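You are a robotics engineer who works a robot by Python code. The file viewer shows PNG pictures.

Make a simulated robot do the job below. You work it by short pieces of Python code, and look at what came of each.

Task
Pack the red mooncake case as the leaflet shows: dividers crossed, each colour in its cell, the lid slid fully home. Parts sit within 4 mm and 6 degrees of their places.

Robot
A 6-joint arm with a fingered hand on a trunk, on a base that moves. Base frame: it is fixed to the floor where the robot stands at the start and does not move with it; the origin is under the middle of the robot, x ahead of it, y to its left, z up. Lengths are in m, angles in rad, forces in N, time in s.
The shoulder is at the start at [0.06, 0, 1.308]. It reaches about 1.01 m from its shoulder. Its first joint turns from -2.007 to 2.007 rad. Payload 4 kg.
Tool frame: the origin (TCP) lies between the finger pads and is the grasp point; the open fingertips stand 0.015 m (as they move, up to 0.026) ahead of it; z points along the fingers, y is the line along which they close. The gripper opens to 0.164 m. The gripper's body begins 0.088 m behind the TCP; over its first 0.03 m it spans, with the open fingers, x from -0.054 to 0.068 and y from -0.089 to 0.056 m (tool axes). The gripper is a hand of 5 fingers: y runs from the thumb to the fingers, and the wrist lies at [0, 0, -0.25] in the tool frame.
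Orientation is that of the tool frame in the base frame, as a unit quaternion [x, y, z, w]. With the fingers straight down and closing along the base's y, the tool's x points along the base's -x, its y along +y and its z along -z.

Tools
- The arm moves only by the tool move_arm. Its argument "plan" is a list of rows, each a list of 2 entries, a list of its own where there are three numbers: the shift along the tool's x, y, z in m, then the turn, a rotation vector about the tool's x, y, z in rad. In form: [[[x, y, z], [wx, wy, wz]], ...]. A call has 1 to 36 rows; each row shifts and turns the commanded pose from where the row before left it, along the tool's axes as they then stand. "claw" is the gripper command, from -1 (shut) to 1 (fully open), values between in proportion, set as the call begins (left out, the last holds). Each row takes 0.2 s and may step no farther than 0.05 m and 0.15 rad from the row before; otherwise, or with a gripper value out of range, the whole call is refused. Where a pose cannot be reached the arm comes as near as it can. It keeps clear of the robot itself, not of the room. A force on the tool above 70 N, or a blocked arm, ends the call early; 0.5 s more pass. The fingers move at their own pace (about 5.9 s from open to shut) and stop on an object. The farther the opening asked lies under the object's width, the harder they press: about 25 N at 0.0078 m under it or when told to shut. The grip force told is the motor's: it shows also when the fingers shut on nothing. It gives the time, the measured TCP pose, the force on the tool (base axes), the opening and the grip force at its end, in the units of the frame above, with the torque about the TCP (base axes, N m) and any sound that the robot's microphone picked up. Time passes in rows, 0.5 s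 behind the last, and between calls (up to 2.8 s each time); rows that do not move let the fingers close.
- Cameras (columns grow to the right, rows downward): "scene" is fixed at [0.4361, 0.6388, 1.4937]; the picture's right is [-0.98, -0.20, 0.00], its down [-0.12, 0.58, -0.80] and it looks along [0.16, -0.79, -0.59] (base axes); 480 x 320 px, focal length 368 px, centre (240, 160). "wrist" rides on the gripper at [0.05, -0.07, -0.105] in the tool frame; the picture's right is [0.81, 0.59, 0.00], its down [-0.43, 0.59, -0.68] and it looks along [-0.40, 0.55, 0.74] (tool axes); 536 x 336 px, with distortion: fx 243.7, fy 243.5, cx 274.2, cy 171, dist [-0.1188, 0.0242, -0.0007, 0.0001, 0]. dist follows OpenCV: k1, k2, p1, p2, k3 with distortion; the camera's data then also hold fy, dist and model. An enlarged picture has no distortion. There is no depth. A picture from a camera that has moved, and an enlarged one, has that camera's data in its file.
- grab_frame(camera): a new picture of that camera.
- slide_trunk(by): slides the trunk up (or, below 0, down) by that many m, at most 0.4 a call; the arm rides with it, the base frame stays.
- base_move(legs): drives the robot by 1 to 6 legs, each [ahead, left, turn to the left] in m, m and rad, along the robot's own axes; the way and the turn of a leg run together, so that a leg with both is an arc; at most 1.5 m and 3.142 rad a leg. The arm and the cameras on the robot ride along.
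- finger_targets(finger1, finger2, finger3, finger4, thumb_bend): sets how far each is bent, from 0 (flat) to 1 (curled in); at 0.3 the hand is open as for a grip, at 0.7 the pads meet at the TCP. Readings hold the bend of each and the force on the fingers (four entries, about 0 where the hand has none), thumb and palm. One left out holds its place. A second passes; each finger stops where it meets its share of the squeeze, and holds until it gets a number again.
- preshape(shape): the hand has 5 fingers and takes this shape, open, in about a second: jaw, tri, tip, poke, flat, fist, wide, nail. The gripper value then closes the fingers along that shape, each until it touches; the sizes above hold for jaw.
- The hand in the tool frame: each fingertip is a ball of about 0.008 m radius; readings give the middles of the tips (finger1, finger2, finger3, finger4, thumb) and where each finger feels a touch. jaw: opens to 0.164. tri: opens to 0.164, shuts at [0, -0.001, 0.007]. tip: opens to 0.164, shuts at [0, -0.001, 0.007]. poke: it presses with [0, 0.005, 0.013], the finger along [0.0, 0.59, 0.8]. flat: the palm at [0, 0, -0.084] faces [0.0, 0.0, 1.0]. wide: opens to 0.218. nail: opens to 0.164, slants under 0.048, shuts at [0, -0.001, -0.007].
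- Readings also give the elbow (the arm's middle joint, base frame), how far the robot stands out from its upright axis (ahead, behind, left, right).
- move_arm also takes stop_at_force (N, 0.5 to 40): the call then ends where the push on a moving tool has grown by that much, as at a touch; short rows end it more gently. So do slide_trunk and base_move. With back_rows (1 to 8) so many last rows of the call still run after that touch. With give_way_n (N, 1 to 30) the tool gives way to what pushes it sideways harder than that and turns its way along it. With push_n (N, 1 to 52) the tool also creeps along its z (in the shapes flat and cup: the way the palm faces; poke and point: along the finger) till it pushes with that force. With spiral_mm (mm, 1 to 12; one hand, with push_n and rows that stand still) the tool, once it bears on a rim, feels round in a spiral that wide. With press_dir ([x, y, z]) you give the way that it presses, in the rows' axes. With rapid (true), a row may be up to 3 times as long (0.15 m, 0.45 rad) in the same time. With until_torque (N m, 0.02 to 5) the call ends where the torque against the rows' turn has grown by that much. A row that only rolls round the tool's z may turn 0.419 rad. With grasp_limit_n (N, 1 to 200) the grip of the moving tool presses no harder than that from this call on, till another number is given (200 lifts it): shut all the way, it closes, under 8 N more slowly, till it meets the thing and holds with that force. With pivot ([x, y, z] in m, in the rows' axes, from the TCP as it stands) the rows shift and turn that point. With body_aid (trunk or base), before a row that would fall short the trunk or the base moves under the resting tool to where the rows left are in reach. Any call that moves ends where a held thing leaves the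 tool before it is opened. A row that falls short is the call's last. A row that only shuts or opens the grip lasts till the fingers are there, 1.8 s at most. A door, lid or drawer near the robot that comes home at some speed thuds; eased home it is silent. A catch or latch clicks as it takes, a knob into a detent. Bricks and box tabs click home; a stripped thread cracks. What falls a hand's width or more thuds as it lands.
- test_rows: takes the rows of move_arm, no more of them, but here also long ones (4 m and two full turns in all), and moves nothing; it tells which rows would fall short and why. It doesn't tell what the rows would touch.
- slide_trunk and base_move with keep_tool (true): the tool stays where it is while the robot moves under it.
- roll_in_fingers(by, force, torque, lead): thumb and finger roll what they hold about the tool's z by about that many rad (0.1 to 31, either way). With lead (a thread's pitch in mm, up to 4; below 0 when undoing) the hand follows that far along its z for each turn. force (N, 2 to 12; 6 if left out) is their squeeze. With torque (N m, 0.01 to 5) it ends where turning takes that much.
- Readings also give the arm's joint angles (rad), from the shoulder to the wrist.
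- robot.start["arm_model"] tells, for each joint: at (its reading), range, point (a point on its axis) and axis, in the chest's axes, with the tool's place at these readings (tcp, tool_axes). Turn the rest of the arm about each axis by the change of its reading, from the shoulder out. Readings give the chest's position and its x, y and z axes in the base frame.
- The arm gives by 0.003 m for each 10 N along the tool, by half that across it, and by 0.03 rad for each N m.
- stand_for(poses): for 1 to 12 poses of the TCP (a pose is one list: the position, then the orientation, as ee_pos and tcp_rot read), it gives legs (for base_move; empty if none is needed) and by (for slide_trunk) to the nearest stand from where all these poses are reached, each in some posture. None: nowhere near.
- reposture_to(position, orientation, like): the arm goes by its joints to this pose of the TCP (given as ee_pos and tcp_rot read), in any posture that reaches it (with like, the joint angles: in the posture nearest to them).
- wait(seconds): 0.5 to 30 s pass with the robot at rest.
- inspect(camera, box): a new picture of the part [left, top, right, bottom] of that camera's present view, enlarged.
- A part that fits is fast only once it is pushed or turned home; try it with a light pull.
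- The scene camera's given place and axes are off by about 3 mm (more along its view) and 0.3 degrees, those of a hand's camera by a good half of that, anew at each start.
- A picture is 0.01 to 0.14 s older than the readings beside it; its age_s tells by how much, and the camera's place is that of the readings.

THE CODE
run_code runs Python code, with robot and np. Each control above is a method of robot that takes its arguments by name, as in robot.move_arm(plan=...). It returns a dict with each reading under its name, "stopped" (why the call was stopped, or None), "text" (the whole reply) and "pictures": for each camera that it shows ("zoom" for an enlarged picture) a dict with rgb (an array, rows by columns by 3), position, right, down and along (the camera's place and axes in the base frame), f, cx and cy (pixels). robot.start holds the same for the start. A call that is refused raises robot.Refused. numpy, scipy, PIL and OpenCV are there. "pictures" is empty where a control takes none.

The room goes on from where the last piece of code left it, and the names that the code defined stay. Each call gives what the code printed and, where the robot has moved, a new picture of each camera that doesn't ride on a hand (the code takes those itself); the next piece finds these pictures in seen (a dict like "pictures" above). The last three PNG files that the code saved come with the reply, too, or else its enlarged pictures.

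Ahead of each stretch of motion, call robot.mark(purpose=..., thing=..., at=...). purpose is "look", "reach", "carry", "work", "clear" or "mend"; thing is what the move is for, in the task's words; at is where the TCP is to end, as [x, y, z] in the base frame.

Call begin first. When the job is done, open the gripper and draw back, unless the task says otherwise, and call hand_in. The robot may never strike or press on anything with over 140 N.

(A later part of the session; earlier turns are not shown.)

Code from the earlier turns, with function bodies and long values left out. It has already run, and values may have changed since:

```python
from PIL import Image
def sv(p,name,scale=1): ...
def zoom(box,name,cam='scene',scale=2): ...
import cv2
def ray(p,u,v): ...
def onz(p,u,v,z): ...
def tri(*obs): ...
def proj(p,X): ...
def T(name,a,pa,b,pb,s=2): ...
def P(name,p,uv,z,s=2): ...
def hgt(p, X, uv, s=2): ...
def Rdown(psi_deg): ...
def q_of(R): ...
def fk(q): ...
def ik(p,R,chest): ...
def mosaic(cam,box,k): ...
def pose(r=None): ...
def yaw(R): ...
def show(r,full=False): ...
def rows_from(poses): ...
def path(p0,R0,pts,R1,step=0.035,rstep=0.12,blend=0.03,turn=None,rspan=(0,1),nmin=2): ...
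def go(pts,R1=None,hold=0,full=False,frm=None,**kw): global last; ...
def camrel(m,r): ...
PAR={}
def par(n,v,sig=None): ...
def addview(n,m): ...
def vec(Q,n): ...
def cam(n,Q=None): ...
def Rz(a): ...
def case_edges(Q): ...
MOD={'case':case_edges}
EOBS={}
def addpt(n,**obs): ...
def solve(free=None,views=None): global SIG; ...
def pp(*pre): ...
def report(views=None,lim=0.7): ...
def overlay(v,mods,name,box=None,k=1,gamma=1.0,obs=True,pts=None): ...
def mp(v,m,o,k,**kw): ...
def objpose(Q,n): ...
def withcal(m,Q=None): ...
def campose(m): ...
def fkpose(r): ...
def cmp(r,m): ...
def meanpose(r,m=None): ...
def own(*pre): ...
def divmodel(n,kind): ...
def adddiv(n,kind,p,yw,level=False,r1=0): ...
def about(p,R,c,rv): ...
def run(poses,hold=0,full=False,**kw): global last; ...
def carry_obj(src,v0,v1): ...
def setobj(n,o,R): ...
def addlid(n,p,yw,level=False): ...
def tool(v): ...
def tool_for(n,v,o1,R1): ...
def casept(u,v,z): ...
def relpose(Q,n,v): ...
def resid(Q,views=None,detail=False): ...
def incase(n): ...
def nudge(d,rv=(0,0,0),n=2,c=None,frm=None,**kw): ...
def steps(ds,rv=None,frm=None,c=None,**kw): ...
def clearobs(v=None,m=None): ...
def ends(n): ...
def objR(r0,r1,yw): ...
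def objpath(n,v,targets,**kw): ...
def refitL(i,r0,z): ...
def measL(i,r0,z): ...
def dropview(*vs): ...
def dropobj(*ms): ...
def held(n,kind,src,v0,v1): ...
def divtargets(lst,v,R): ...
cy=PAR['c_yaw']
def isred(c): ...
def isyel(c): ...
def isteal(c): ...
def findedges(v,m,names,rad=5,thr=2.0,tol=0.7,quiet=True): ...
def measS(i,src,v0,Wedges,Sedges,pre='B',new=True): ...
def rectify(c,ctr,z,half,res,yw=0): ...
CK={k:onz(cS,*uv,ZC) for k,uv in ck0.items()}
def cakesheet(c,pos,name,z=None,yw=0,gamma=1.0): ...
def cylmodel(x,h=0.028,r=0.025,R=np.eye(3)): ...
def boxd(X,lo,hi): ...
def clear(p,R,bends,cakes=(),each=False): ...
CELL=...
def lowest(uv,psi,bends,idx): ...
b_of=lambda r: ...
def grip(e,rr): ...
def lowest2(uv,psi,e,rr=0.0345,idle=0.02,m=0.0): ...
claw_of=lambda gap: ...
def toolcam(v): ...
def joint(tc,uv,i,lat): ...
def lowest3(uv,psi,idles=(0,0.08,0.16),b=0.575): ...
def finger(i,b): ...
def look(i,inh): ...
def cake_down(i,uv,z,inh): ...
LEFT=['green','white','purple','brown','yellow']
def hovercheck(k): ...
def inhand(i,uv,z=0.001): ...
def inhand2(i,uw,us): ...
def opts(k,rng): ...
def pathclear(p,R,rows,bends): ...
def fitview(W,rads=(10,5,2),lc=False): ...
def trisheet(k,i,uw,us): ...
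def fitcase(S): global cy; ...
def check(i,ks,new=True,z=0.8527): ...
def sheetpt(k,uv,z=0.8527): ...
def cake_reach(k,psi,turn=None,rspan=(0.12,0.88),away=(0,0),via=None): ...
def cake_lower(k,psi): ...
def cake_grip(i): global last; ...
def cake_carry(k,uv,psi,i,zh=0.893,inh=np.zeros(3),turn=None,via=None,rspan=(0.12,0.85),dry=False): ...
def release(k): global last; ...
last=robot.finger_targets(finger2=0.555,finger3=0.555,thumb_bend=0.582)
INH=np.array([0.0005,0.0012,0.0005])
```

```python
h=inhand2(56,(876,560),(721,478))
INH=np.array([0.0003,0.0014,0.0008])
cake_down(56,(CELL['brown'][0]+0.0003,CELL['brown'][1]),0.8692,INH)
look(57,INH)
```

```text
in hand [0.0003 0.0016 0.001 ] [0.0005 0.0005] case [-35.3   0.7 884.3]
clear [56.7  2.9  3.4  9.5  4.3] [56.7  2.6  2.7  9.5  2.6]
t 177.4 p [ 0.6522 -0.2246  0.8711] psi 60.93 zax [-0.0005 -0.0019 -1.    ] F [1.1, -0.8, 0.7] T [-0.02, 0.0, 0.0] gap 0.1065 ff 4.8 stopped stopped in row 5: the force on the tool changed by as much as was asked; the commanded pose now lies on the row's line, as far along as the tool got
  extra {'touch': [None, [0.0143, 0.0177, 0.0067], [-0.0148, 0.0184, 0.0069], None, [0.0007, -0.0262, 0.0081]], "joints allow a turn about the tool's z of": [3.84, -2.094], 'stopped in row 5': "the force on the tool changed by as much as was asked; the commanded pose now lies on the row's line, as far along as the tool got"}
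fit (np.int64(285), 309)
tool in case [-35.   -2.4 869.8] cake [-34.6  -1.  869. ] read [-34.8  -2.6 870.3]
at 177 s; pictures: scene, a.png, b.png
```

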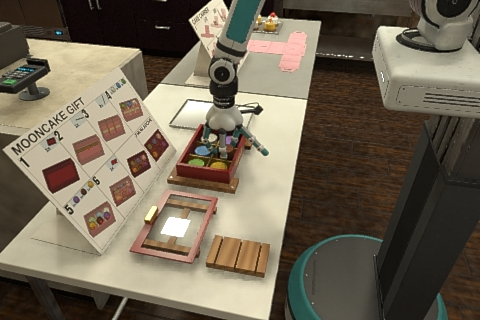

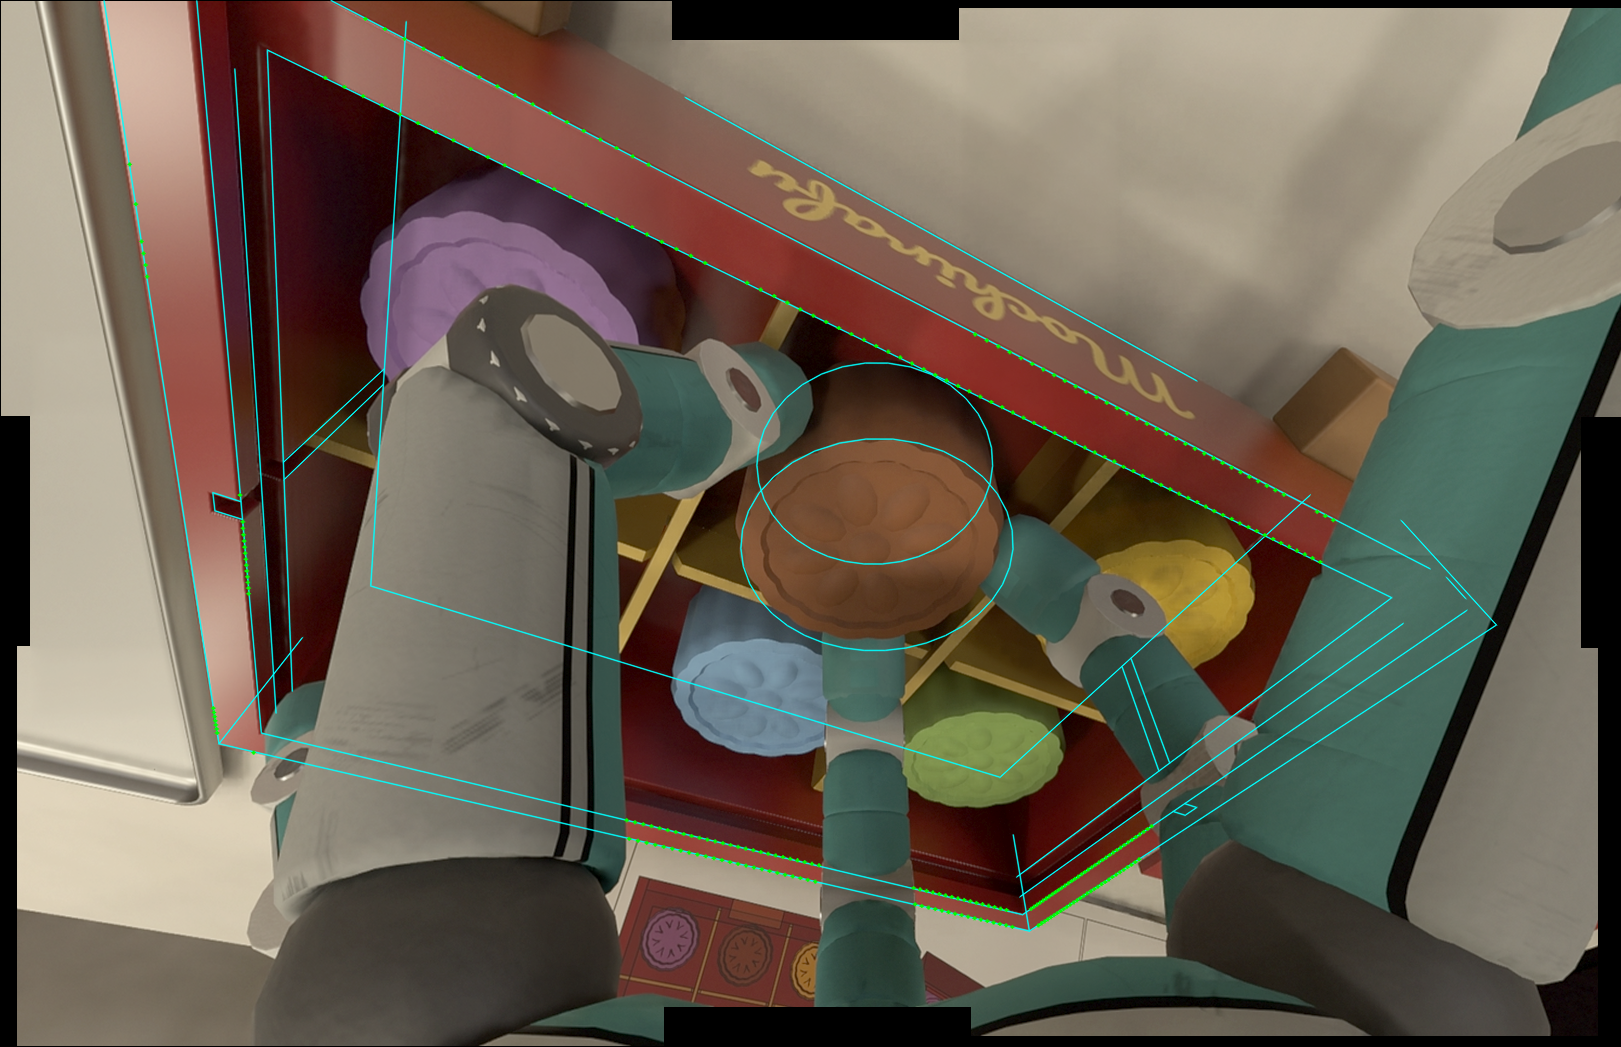

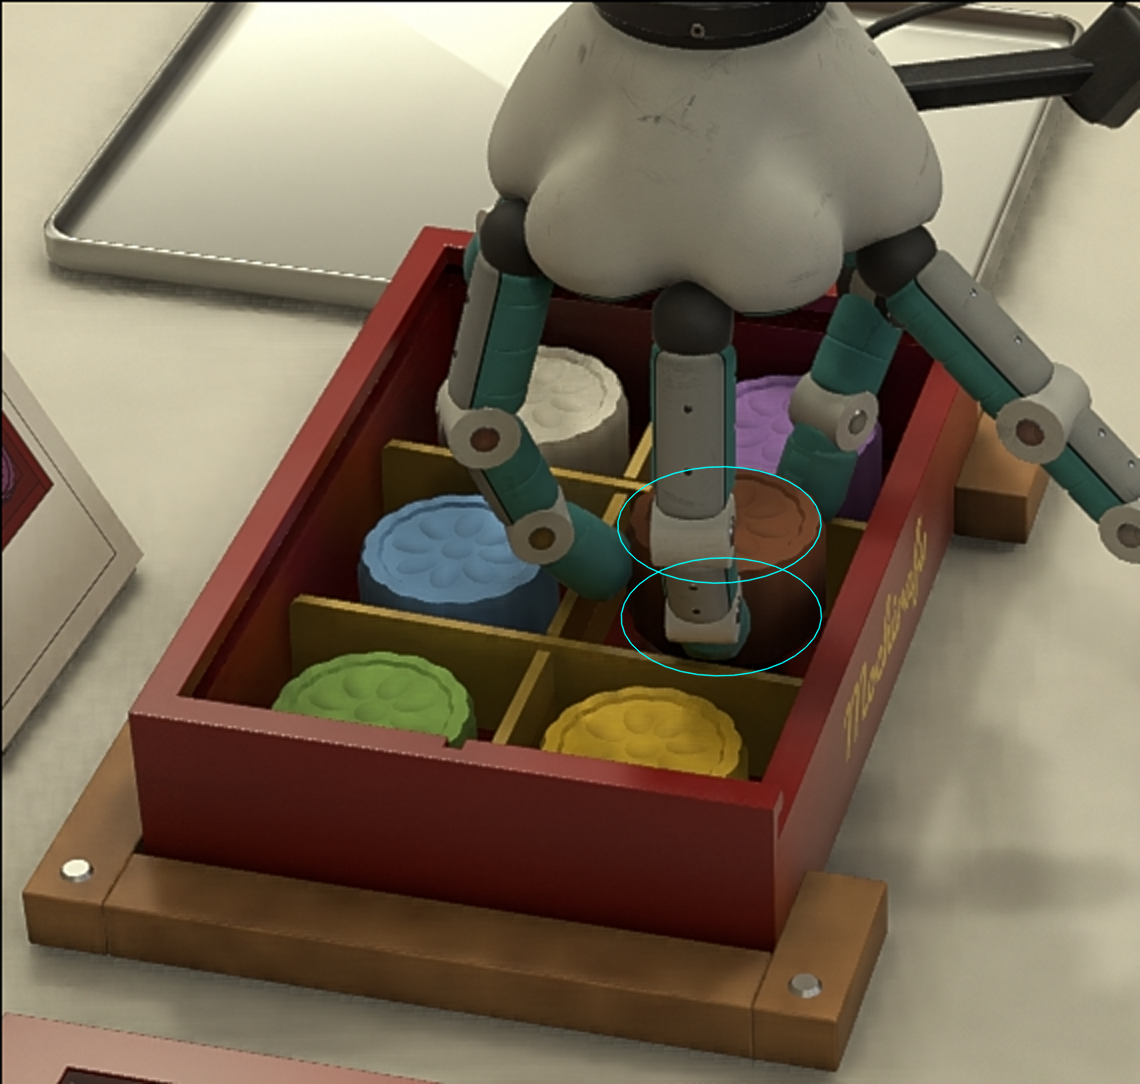

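```python
print(last['text'])
print(list(MOD))
def topview(v,z=0.8525,name=None,res=0.00025,gamma=0.7):
    im=rectify(cam(v),casept(0,0,z),z,0.12,res,cy);im=(255*(im/255.)**gamma).astype(np.uint8).copy();n=im.shape[0]//2
    P=lambda u,w:(int(round((n-w/res)*16)),int(round((n-u/res)*16)))
    for w in(-0.0345,0.0345): cv2.line(im,P(-0.066,w),P(0.066,w),(0,255,255),1,cv2.LINE_AA,4)
    cv2.line(im,P(0,-0.105),P(0,0.105),(0,255,255),1,cv2.LINE_AA,4)
    for k,(u,w) in CELL.items():
        cv2.circle(im,P(u,w),int(16*0.004/res),(0,255,255),1,cv2.LINE_AA,4)
    im=im[int(n-0.085/res):int(n+0.085/res)]
    if name: Image.fromarray(im).save(name)
    return im
fitcase('S57')
topview('S56',name='a.png');topview('S57',name='b.png');topview('W57',name='c.png');
```

```text
time: 177.4
ee_pos: [0.6522, -0.2246, 0.8711]
tcp_rot: [0.251, 0.968, -0.001, 0.0]
force: [1.1, -0.8, 0.7]
ft_torque: [-0.02, 0.0, 0.0]
finger_gap: 0.1065
finger_force: 4.8
shape: fingers
bend: [0.0, 0.59, 0.59, 0.0, 0.59]
finger forces: [0.0, 2.9, 2.9, 0.0, 4.6, 0.0]
fingertips: [[0.1192, -0.0382, -0.0175], [0.0183, 0.0234, 0.0068], [-0.0178, 0.0229, 0.0067], [-0.1126, -0.0358, -0.0103], [-0.0003, -0.0314, 0.0068]]
touch: [-, [0.0143, 0.0177, 0.0067], [-0.0148, 0.0184, 0.0069], -, [0.0007, -0.0262, 0.0081]]
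joint angles: [-0.136, 0.932, 0.0, 1.854, -0.005, 0.354, -0.929]
elbow: [0.4756, -0.2528, 1.4885]
joints allow a turn about the tool's z of: [3.84, -2.094]
trunk travel left (down, up): [-0.836, 0.154]
robot x, y, heading: [0.1091, -0.2871, -0.006]
stands out: [0.635, 0.344, 0.308, 0.308]
chest position: [0.1136, -0.2875, 1.3063]
chest axes: [[1.0, -0.0042, -0.0018], [0.0042, 1.0, -0.0011], [0.0018, 0.0011, 1.0]]
stopped in row 5: the force on the tool changed by as much as was asked; the commanded pose now lies on the row's line, as far along as the tool got
['case', 'L0', 'B0', 'A0', 'L4', 'L5', 'D0', 'L6', 'A1', 'B1', 'B15', 'B16', 'LC', 'A2', 'A21', 'case0', 'kbrown', 'kyellow', 'kpurple', 'kgreen', 'kwhite', 'kblue', 'kheld']
case [ 0.6872 -0.2228 -0.0241]
at 177 s; pictures: a.png, b.png, c.png
```

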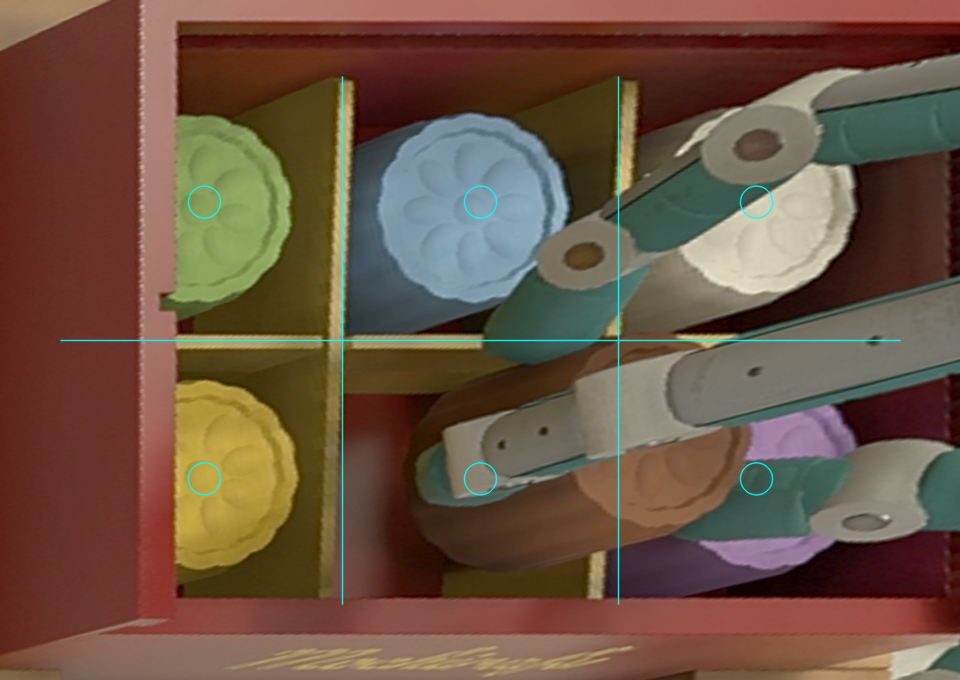

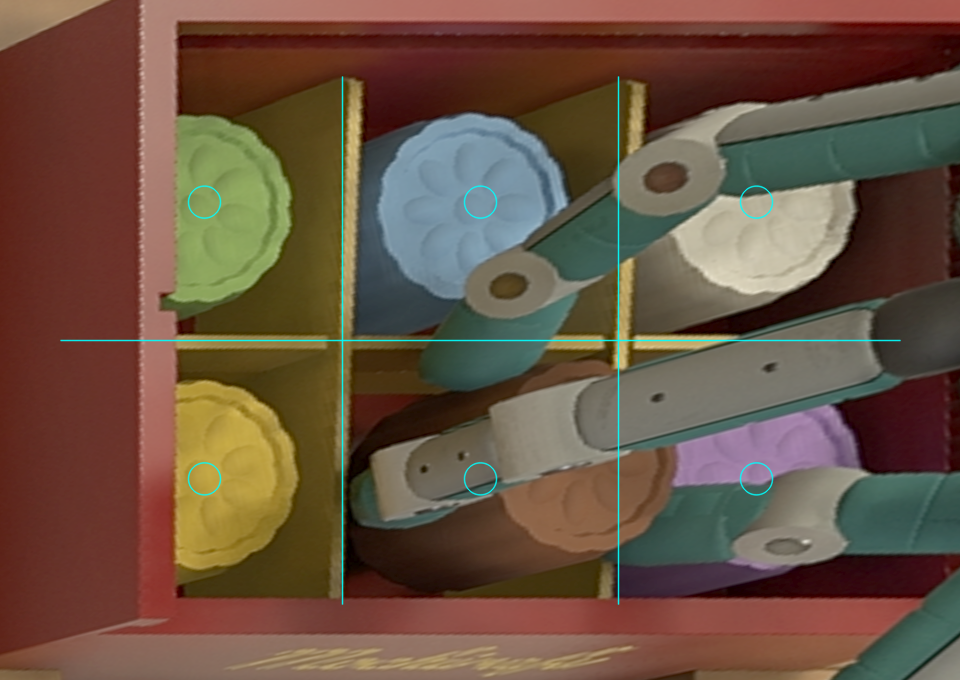

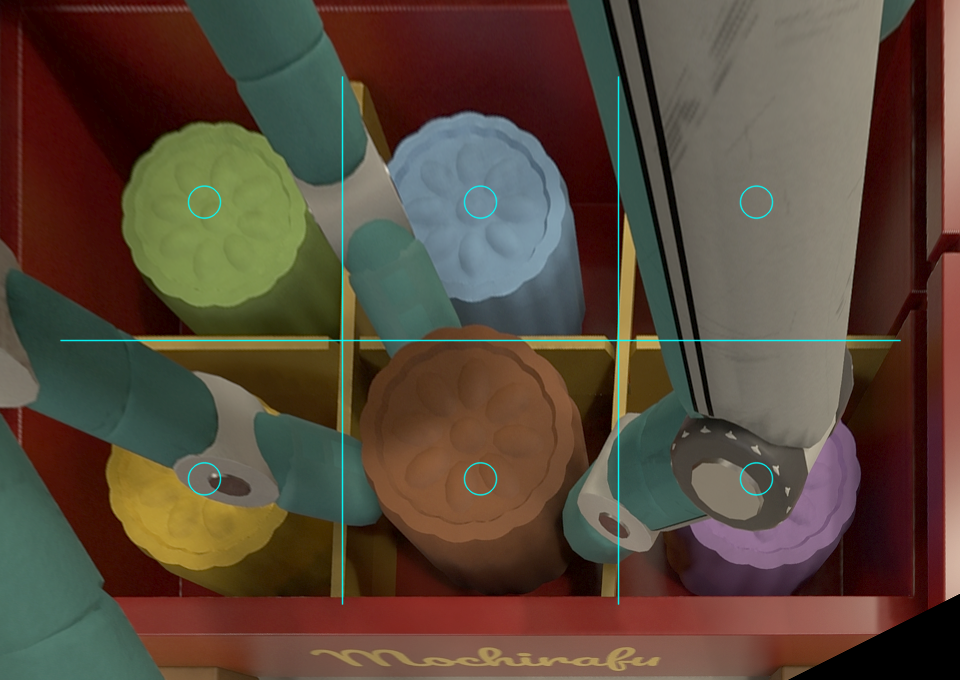

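```python
h=inhand2(57,(864,543),(724,523))
print(tool('W57')[0],meanpose(last)[0])
overlay('S57',[],'a.png',box=(240,200,450,370),k=5,gamma=0.6)
overlay('W57',[],'b.png',box=(600,280,1180,780),k=2,gamma=0.7)
```

```text
in hand [-0.0007 -0.0015  0.0027] [0.0002 0.0002] case [-35.   -4.  867.2]
[ 0.6522 -0.2243  0.8698] [ 0.6523 -0.2245  0.8703]
at 177 s; pictures: a.png, b.png
```

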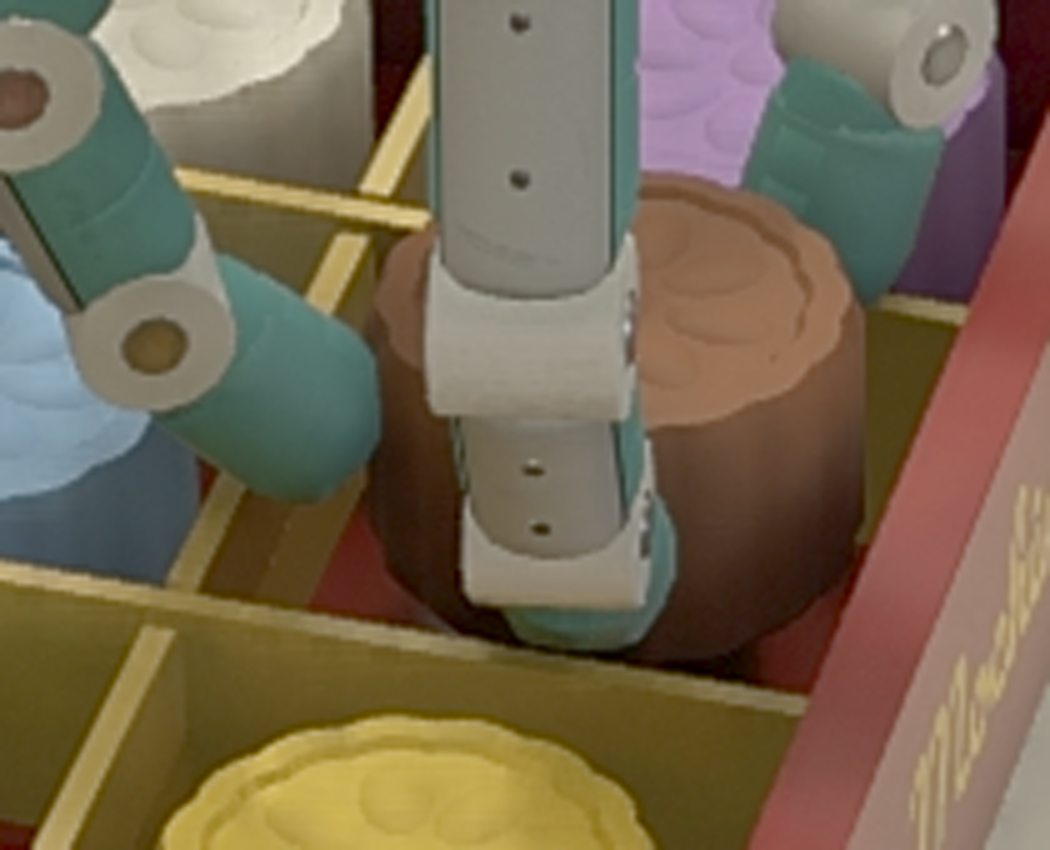

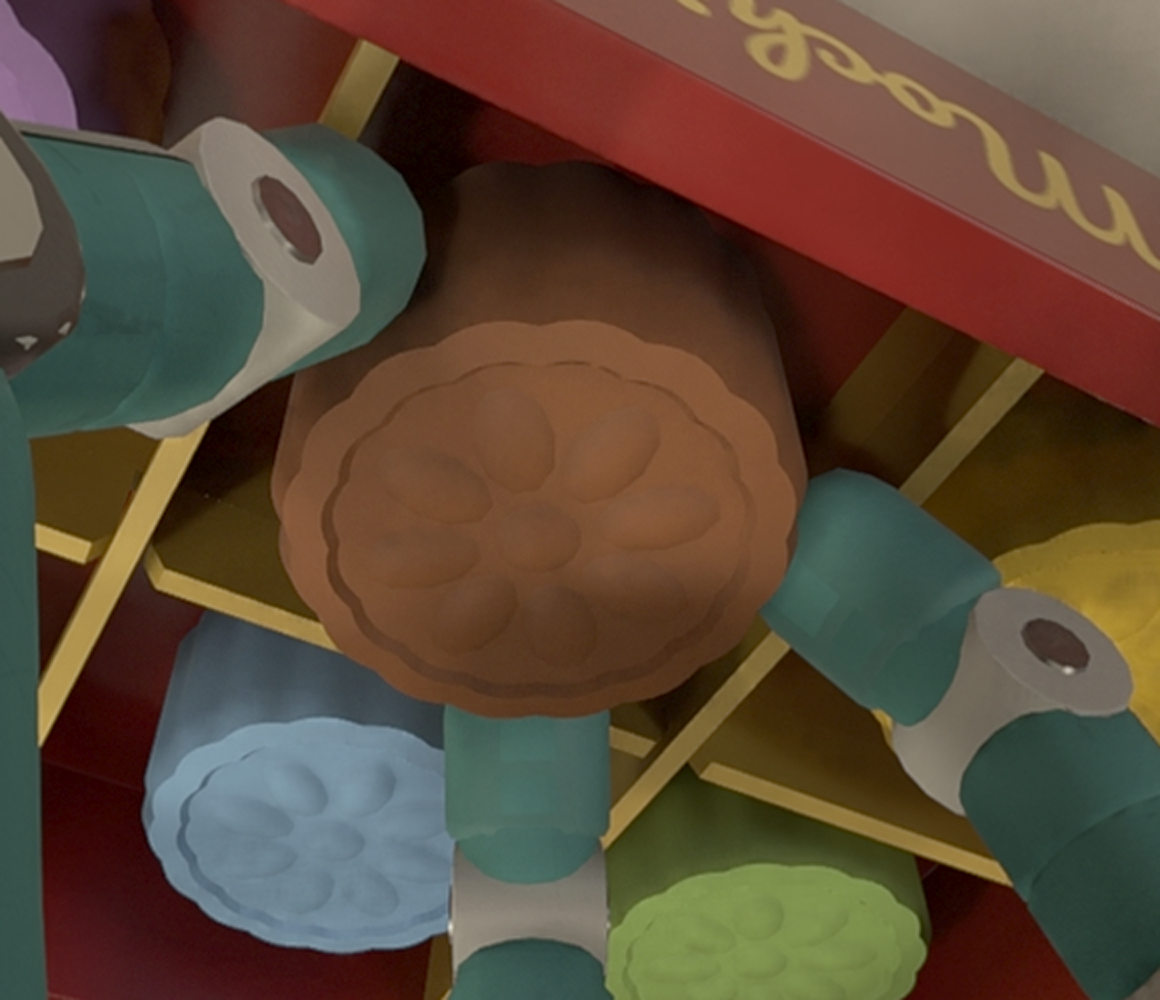

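```python
INH=inhand2(57,(869,548.5),(725.6,520))
p,R=tool('W57');X=p+R@INH;tgt=casept(CELL['brown'][0]-0.0003,-0.0012,0);d=(tgt-X)*[1,1,0];print(d)
robot.mark(purpose='carry',thing='brown mooncake',at=list(map(float,p+d+[0,0,0.002])))
steps([[0,0,0.0012],d*0.3+[0,0,0.0022],d+[0,0,0.0022]],frm=(p,R))
look(58,INH)
```

```text
in hand [ 0.0002 -0.001   0.0011] [0.0001 0.0001] case [-35.6  -3.2 868.8]
[ 0.0007  0.002  -0.    ]
t 178.5 p [ 0.654  -0.2219  0.8709] psi 60.93 zax [ 0.  0. -1.] F [-0.6, -0.4, 0.3] T [-0.01, -0.01, 0.01] gap 0.1066 ff 4.7 stopped None
  extra {'touch': [None, [0.0153, 0.0185, 0.0071], [-0.0139, 0.0179, 0.0066], None, [0.0014, -0.0244, 0.0073]], "joints allow a turn about the tool's z of": [3.84, -2.094]}
fit (np.int64(287), 320)
tool in case [-34.4  -0.  871.7] cake [-35.1  -0.8 870.6] read [-33.8   0.2 870.9]
at 178 s; pictures: scene, a.png, b.png
```

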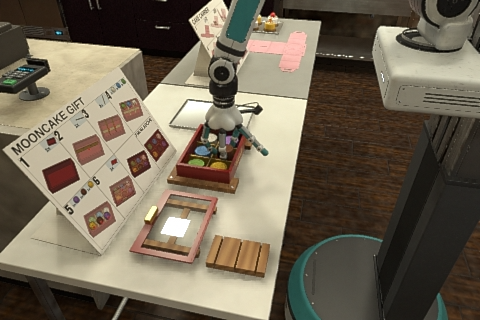

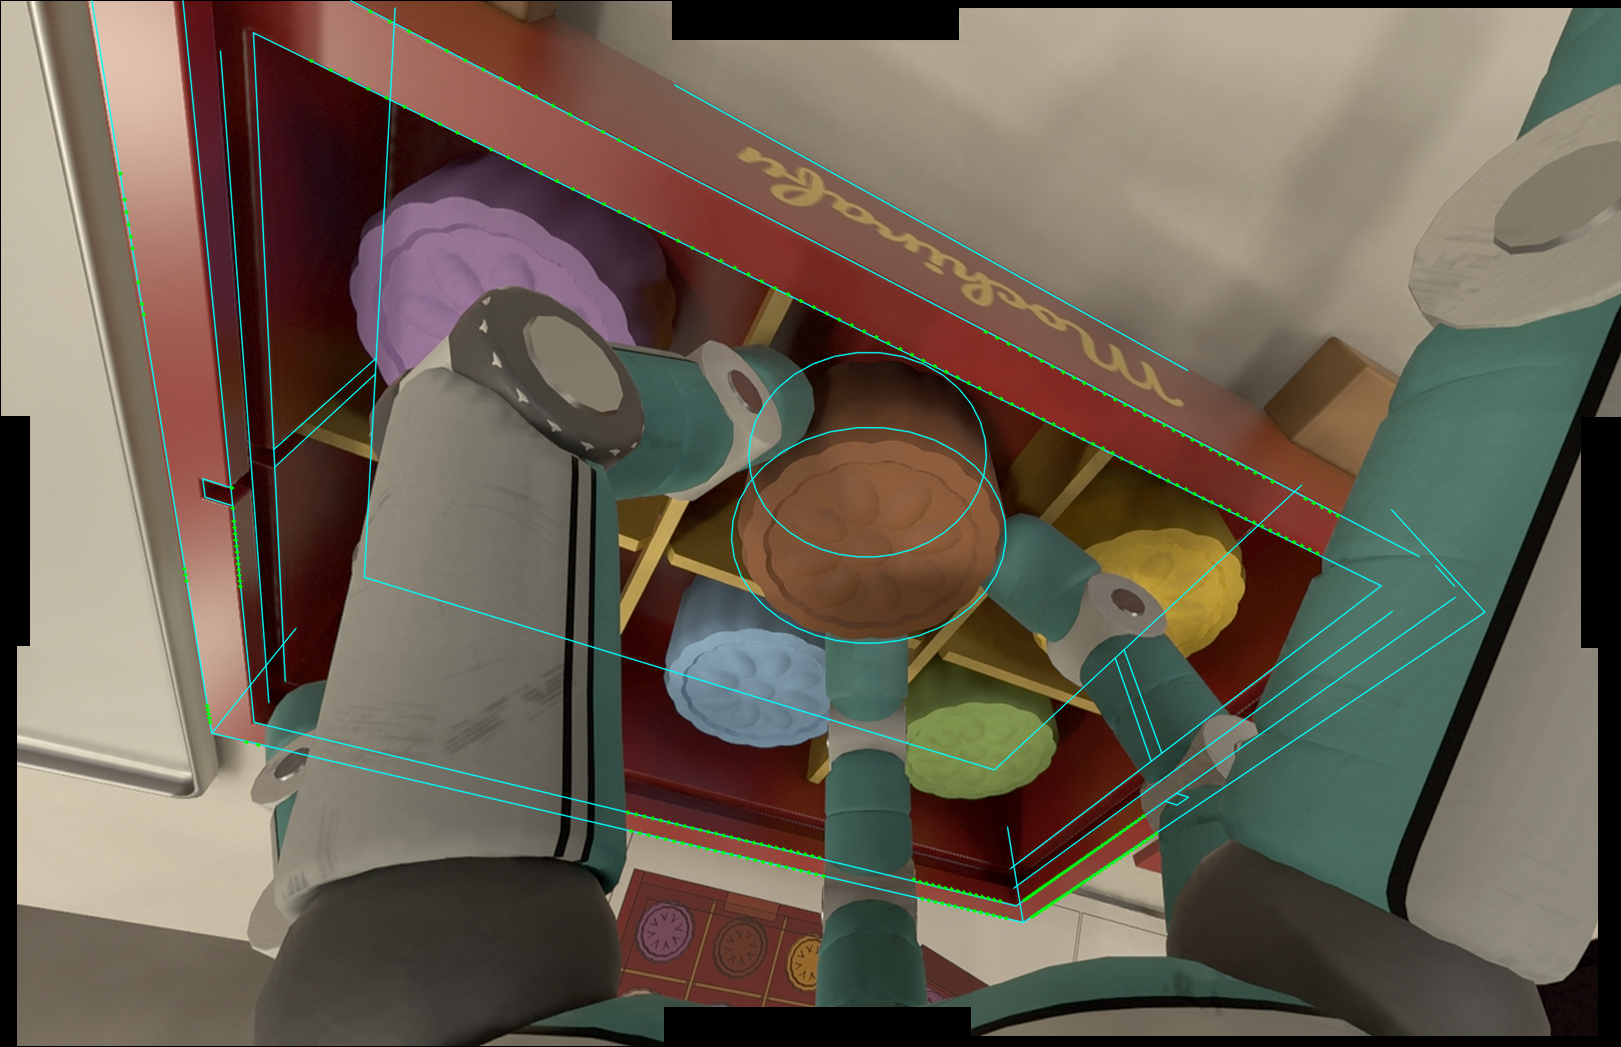

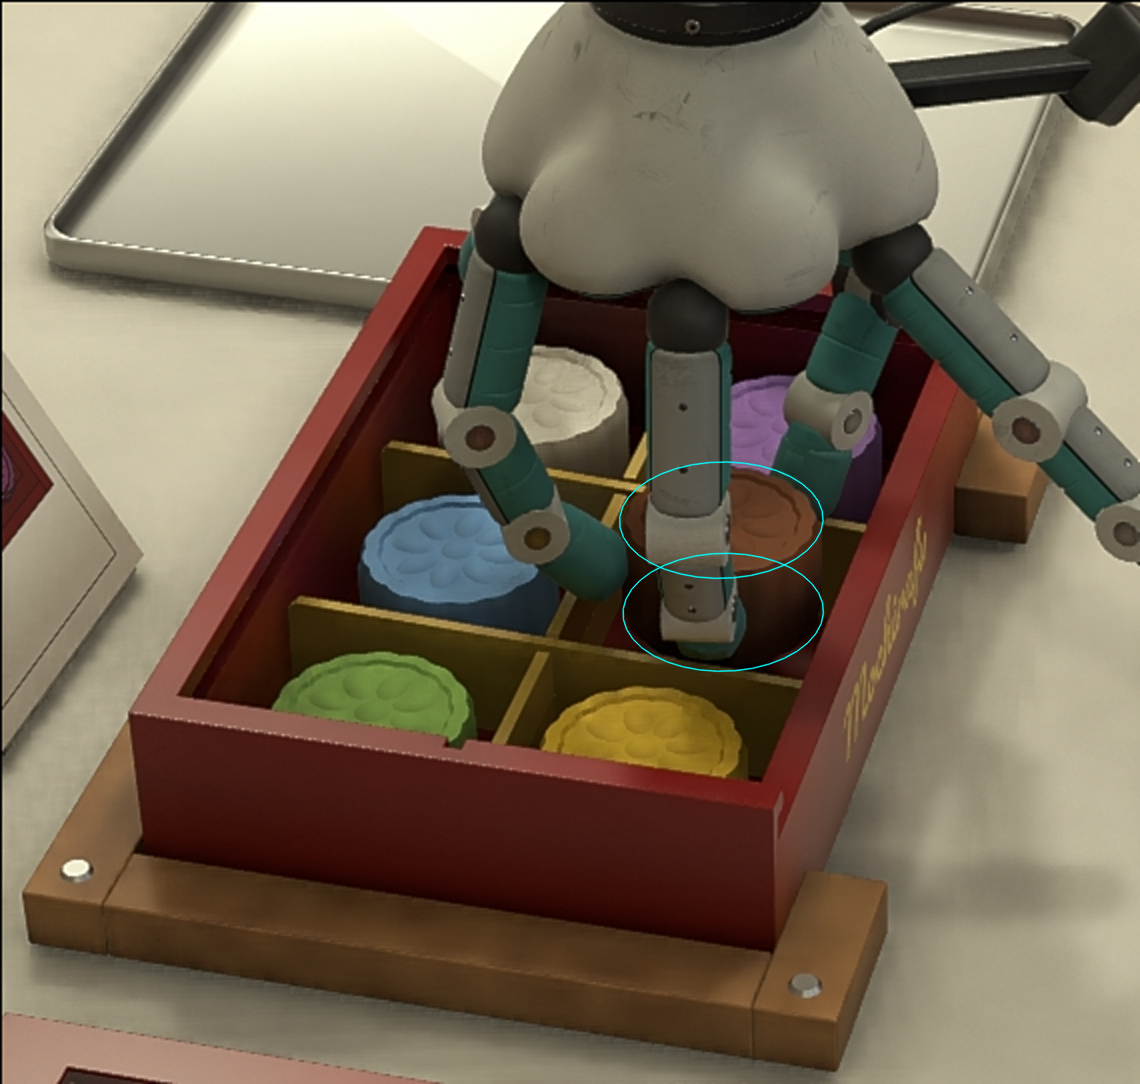

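```python
robot.mark(purpose='clear',thing='brown mooncake',at=list(map(float,pose(last)[0])))
last=robot.finger_targets(finger2=0.565,finger3=0.565,thumb_bend=0.567);show(last,True)
check(59,['brown','purple','yellow'])
topview('S59',name='b.png');topview('W59',name='c.png');
```

```text
t 179.4 p [ 0.6541 -0.2218  0.871 ] psi 60.93 zax [ 0.  0. -1.] F [-0.6, 0.7, 0.1] T [0.03, -0.01, 0.0] gap 0.1064 ff 0.0 stopped None
  bend [0.0, 0.56, 0.57, 0.0, 0.56] forces [0.0, 0.1, 0.0, 0.0, 0.1, 0.0] 
  tips [[0.1192, -0.0382, -0.0175], [0.0208, 0.0292, 0.0056], [-0.0211, 0.029, 0.006], [-0.1126, -0.0358, -0.0103], [0.0004, -0.037, 0.0074]] 
  q [-0.141, 0.929, 0.0, 1.854, -0.002, 0.358, -0.927]
  extra {'mean force': [-0.14, -0.09, -0.12]}
case [ 0.6872 -0.2227 -0.0241]
fit (np.int64(285), 317)
tool in case [-34.4   0.1 871.8]
at 179 s; pictures: scene, a.png, b.png, c.png
```

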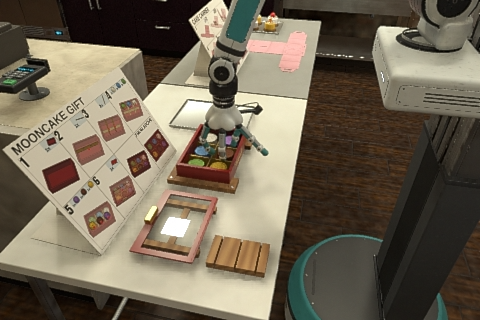

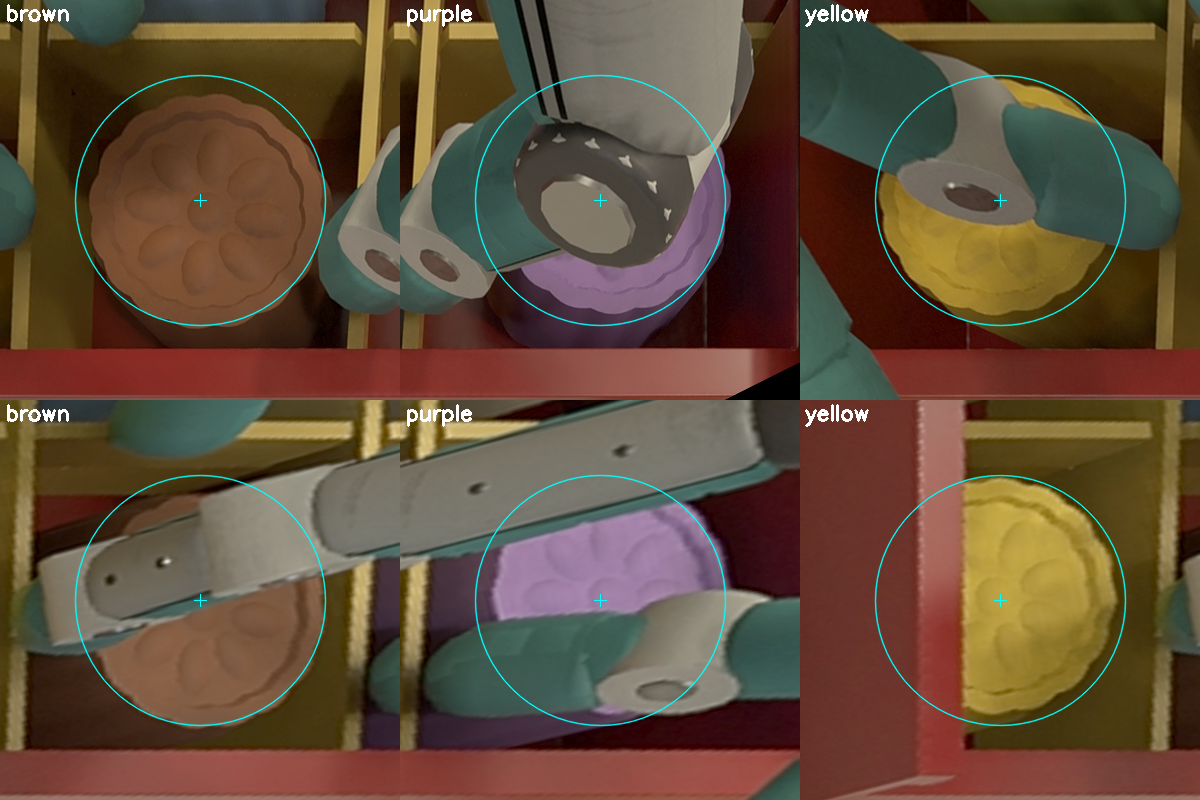

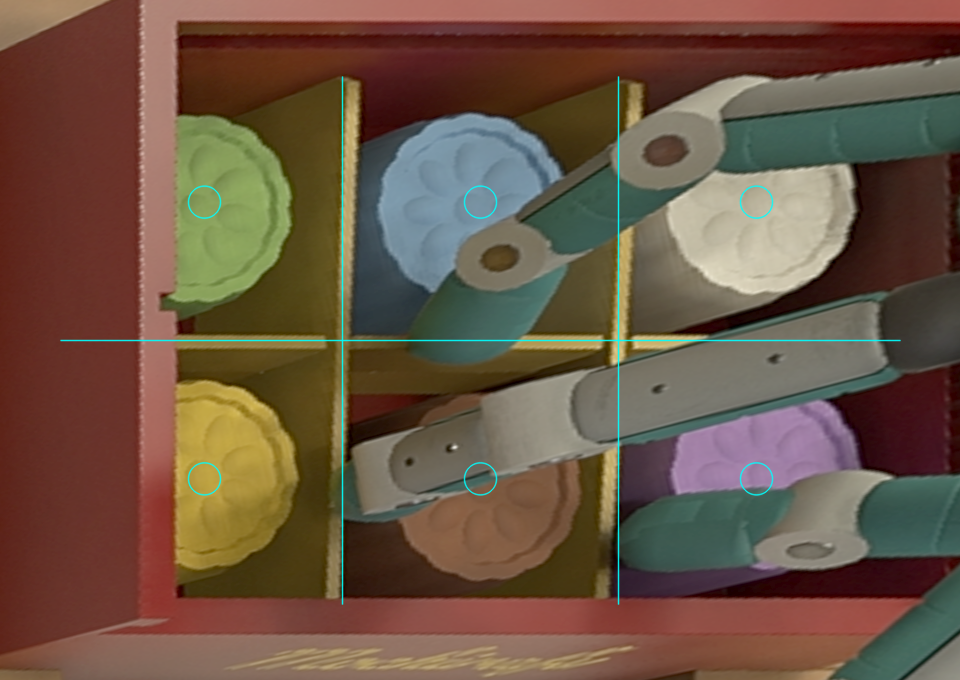

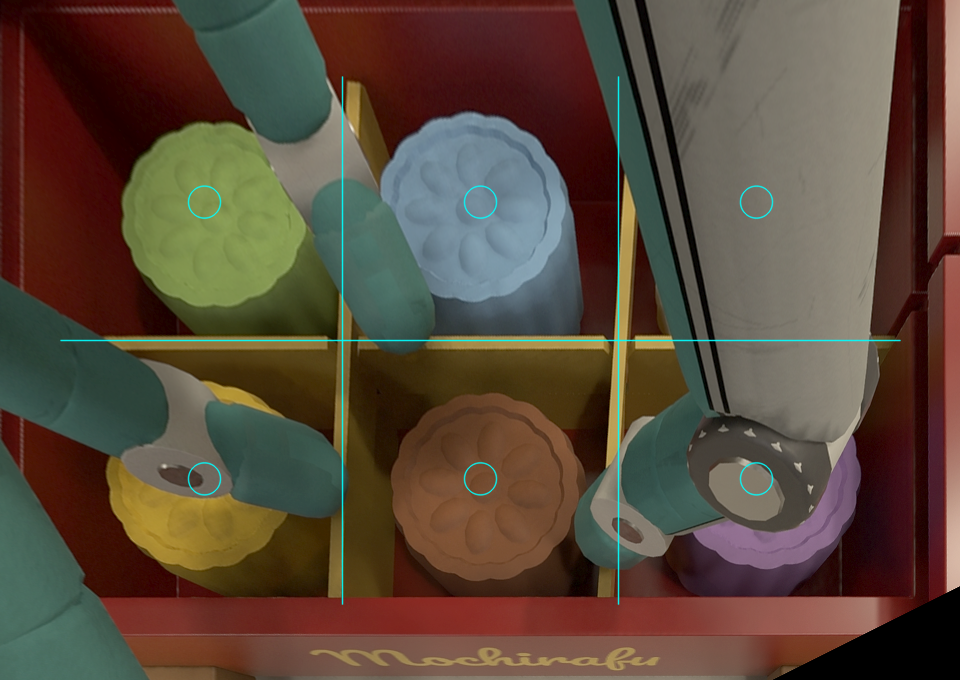

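```python
topview('W59',z=0.8245,name='a.png',gamma=0.55);topview('W55',z=0.8245,name='b.png',gamma=0.55);topview('W55',name='c.png',gamma=0.55)
print(Rz(-cy)@(cam('W59')['position']-casept(0,0,0)),Rz(-cy)@(cam('W55')['position']-casept(0,0,0)))
print({k:round(v,4) for k,v in PAR.items() if k.startswith(('l_','D0','c_'))})
```

```text
[-0.1098 -0.0397  0.9755] [-0.0593  0.1495  0.9806]
{'c_x': 0.6872, 'c_y': -0.2227, 'c_yaw': -0.0241, 'c_a': 0.0765, 'c_b': 0.111, 'c_w': 0.0088, 'c_zt': 0.874, 'c_zf': 0.862, 'c_zg': 0.8685, 'c_gd': 0.0049, 'c_zfl': 0.8248, 'c_sw': 0.002, 'c_sd': 0.004, 'l_b': 0.1063, 'l_a': 0.1436, 'l_n': 0.0039, 'l_c': 0.0028, 'l_t': 0.0046, 'l_zt': 0.0009, 'l_zb': 0.0007, 'l_w0': 0.0206, 'l_w1': 0.1326, 'l_wb': 0.0923, 'l_h0': 0.001, 'l_h1': 0.017, 'l_hb': 0.025, 'l_hh': 0.018, 'D0_p0': 0.7784, 'D0_p1': 0.0578, 'D0_p2': 0.8371, 'D0_r0': -0.0, 'D0_r1': 0.0001, 'D0_r2': 3.1169}
at 179 s; pictures: a.png, b.png, c.png
```

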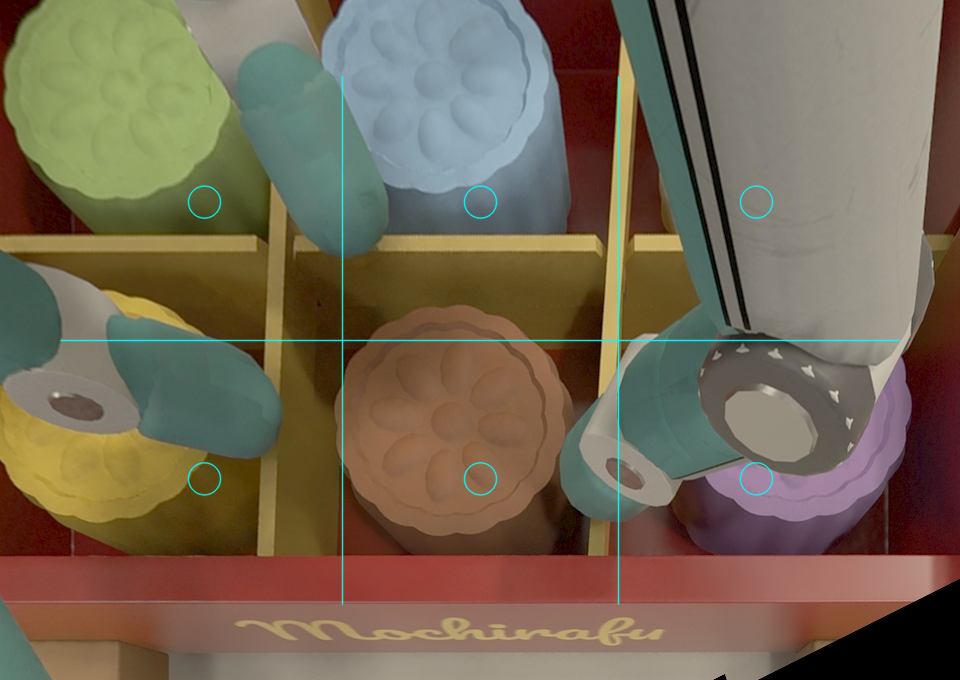

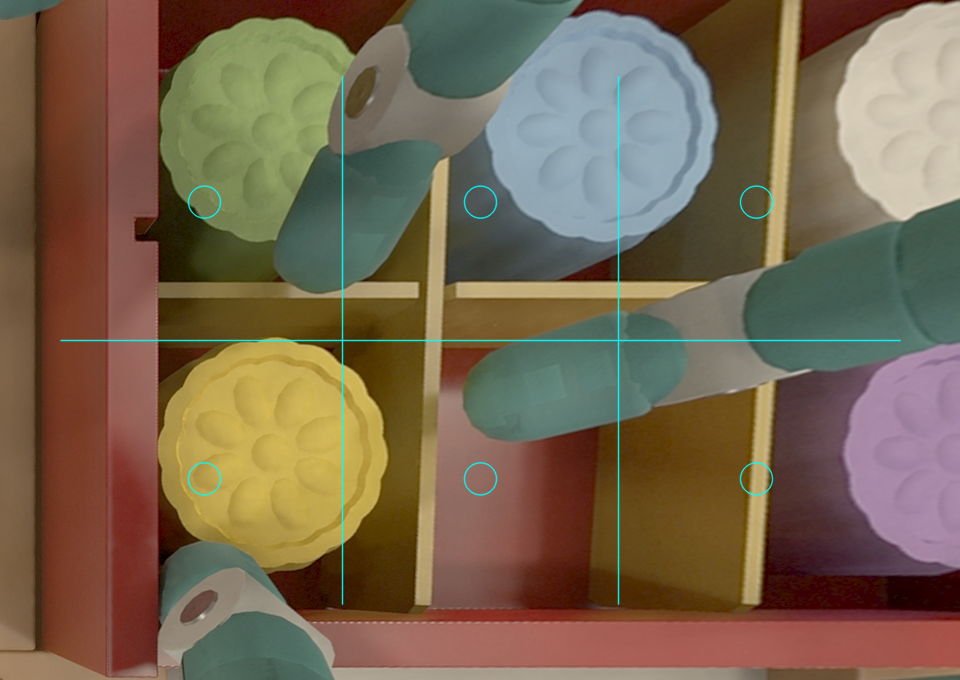

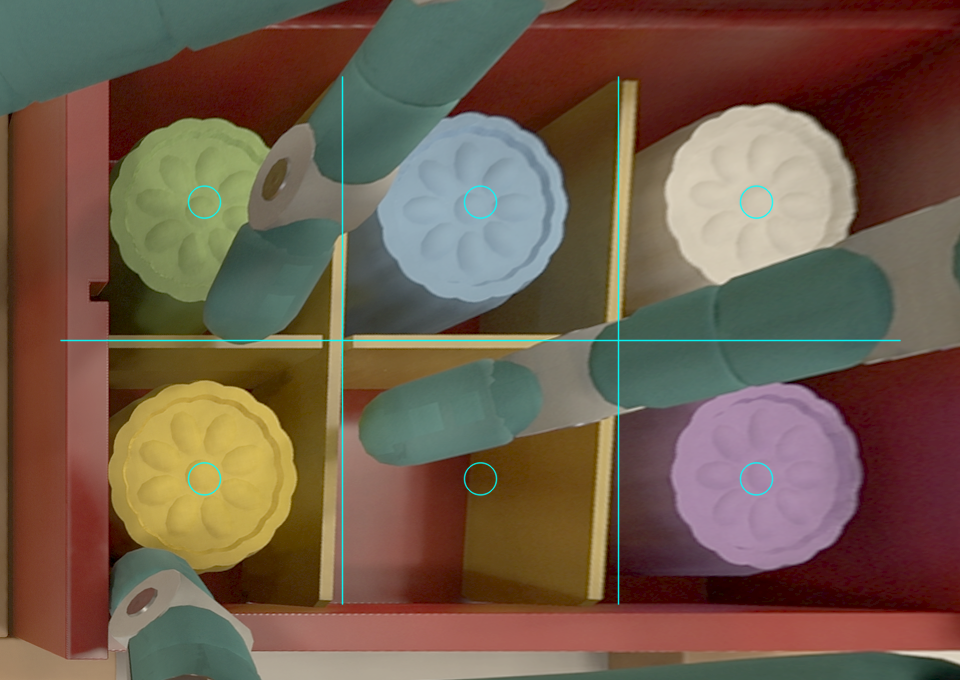

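```python
addview('S60',mosaic('scene',[120,185,230,268],6))
o,R=objpose(PAR,'D0');addlid('D1',o,PAR['D0_r2'],level=True)
LE=['tail','noset','noseb','win0','win1','winP','winM','sideP','sideM','sidebM']
for rad in(5,2):
    findedges('S60','D1',LE,rad);solve(lambda k:k in('D1_p0','D1_p1','D1_r2'),['S60'])
print({k:round(v,4) for k,v in PAR.items() if k.startswith(('D1','D0'))})
overlay('S60',['D1'],'a.png',k=2)
overlay('S60',['D1'],'b.png',box=(120,100,260,250),k=7)
overlay('S60',[],'c.png',box=(120,100,260,250),k=7)
print([ (k) for k in EOBS if k[1]=='D0'])
```

```text
cost 40.6 n 416
cost 11.0 n 397
{'D0_p0': 0.7784, 'D0_p1': 0.0578, 'D0_p2': 0.8371, 'D0_r0': -0.0, 'D0_r1': 0.0001, 'D0_r2': 3.1169, 'D1_p0': 0.7784, 'D1_p1': 0.0577, 'D1_p2': 0.8371, 'D1_r0': 0.0, 'D1_r1': 0.0, 'D1_r2': 3.1167}
[('S0', 'D0', 'tail'), ('S0', 'D0', 'sideP'), ('S0', 'D0', 'sideM'), ('S0', 'D0', 'sidebM'), ('S0', 'D0', 'winM'), ('S0', 'D0', 'winP'), ('S0', 'D0', 'win1'), ('S0', 'D0', 'noseb'), ('W1', 'D0', 'noseb'), ('W1', 'D0', 'win1'), ('W1', 'D0', 'winP'), ('W1', 'D0', 'tail'), ('W1', 'D0', 'win0'), ('W0', 'D0', 'tail'), ('W0', 'D0', 'winP'), ('W0', 'D0', 'sidebP'), ('W2', 'D0', 'sideM'), ('W2', 'D0', 'winM'), ('W2', 'D0', 'win1'), ('W2', 'D0', 'noseb'), ('W3', 'D0', 'sideM'), ('W3', 'D0', 'winM'), ('W3', 'D0', 'win1'), ('W3', 'D0', 'noseb'), ('W4', 'D0', 'sideM'), ('W4', 'D0', 'winM'), ('W4', 'D0', 'win1'), ('W4', 'D0', 'noseb'), ('W5', 'D0', 'sideM'), ('W5', 'D0', 'winM'), ('W5', 'D0', 'win1'), ('W5', 'D0', 'noseb'), ('W15', 'D0', 'win1'), ('W15', 'D0', 'noseb'), ('W15', 'D0', 'sideP'), ('W15', 'D0', 'winP'), ('W21', 'D0', 'win1'), ('W21', 'D0', 'noseb'), ('W21', 'D0', 'tail'), ('W21', 'D0', 'win0'), ('W21', 'D0', 'sideP'), ('W21', 'D0', 'winP')]
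at 179 s; pictures: a.png, b.png, c.png
```

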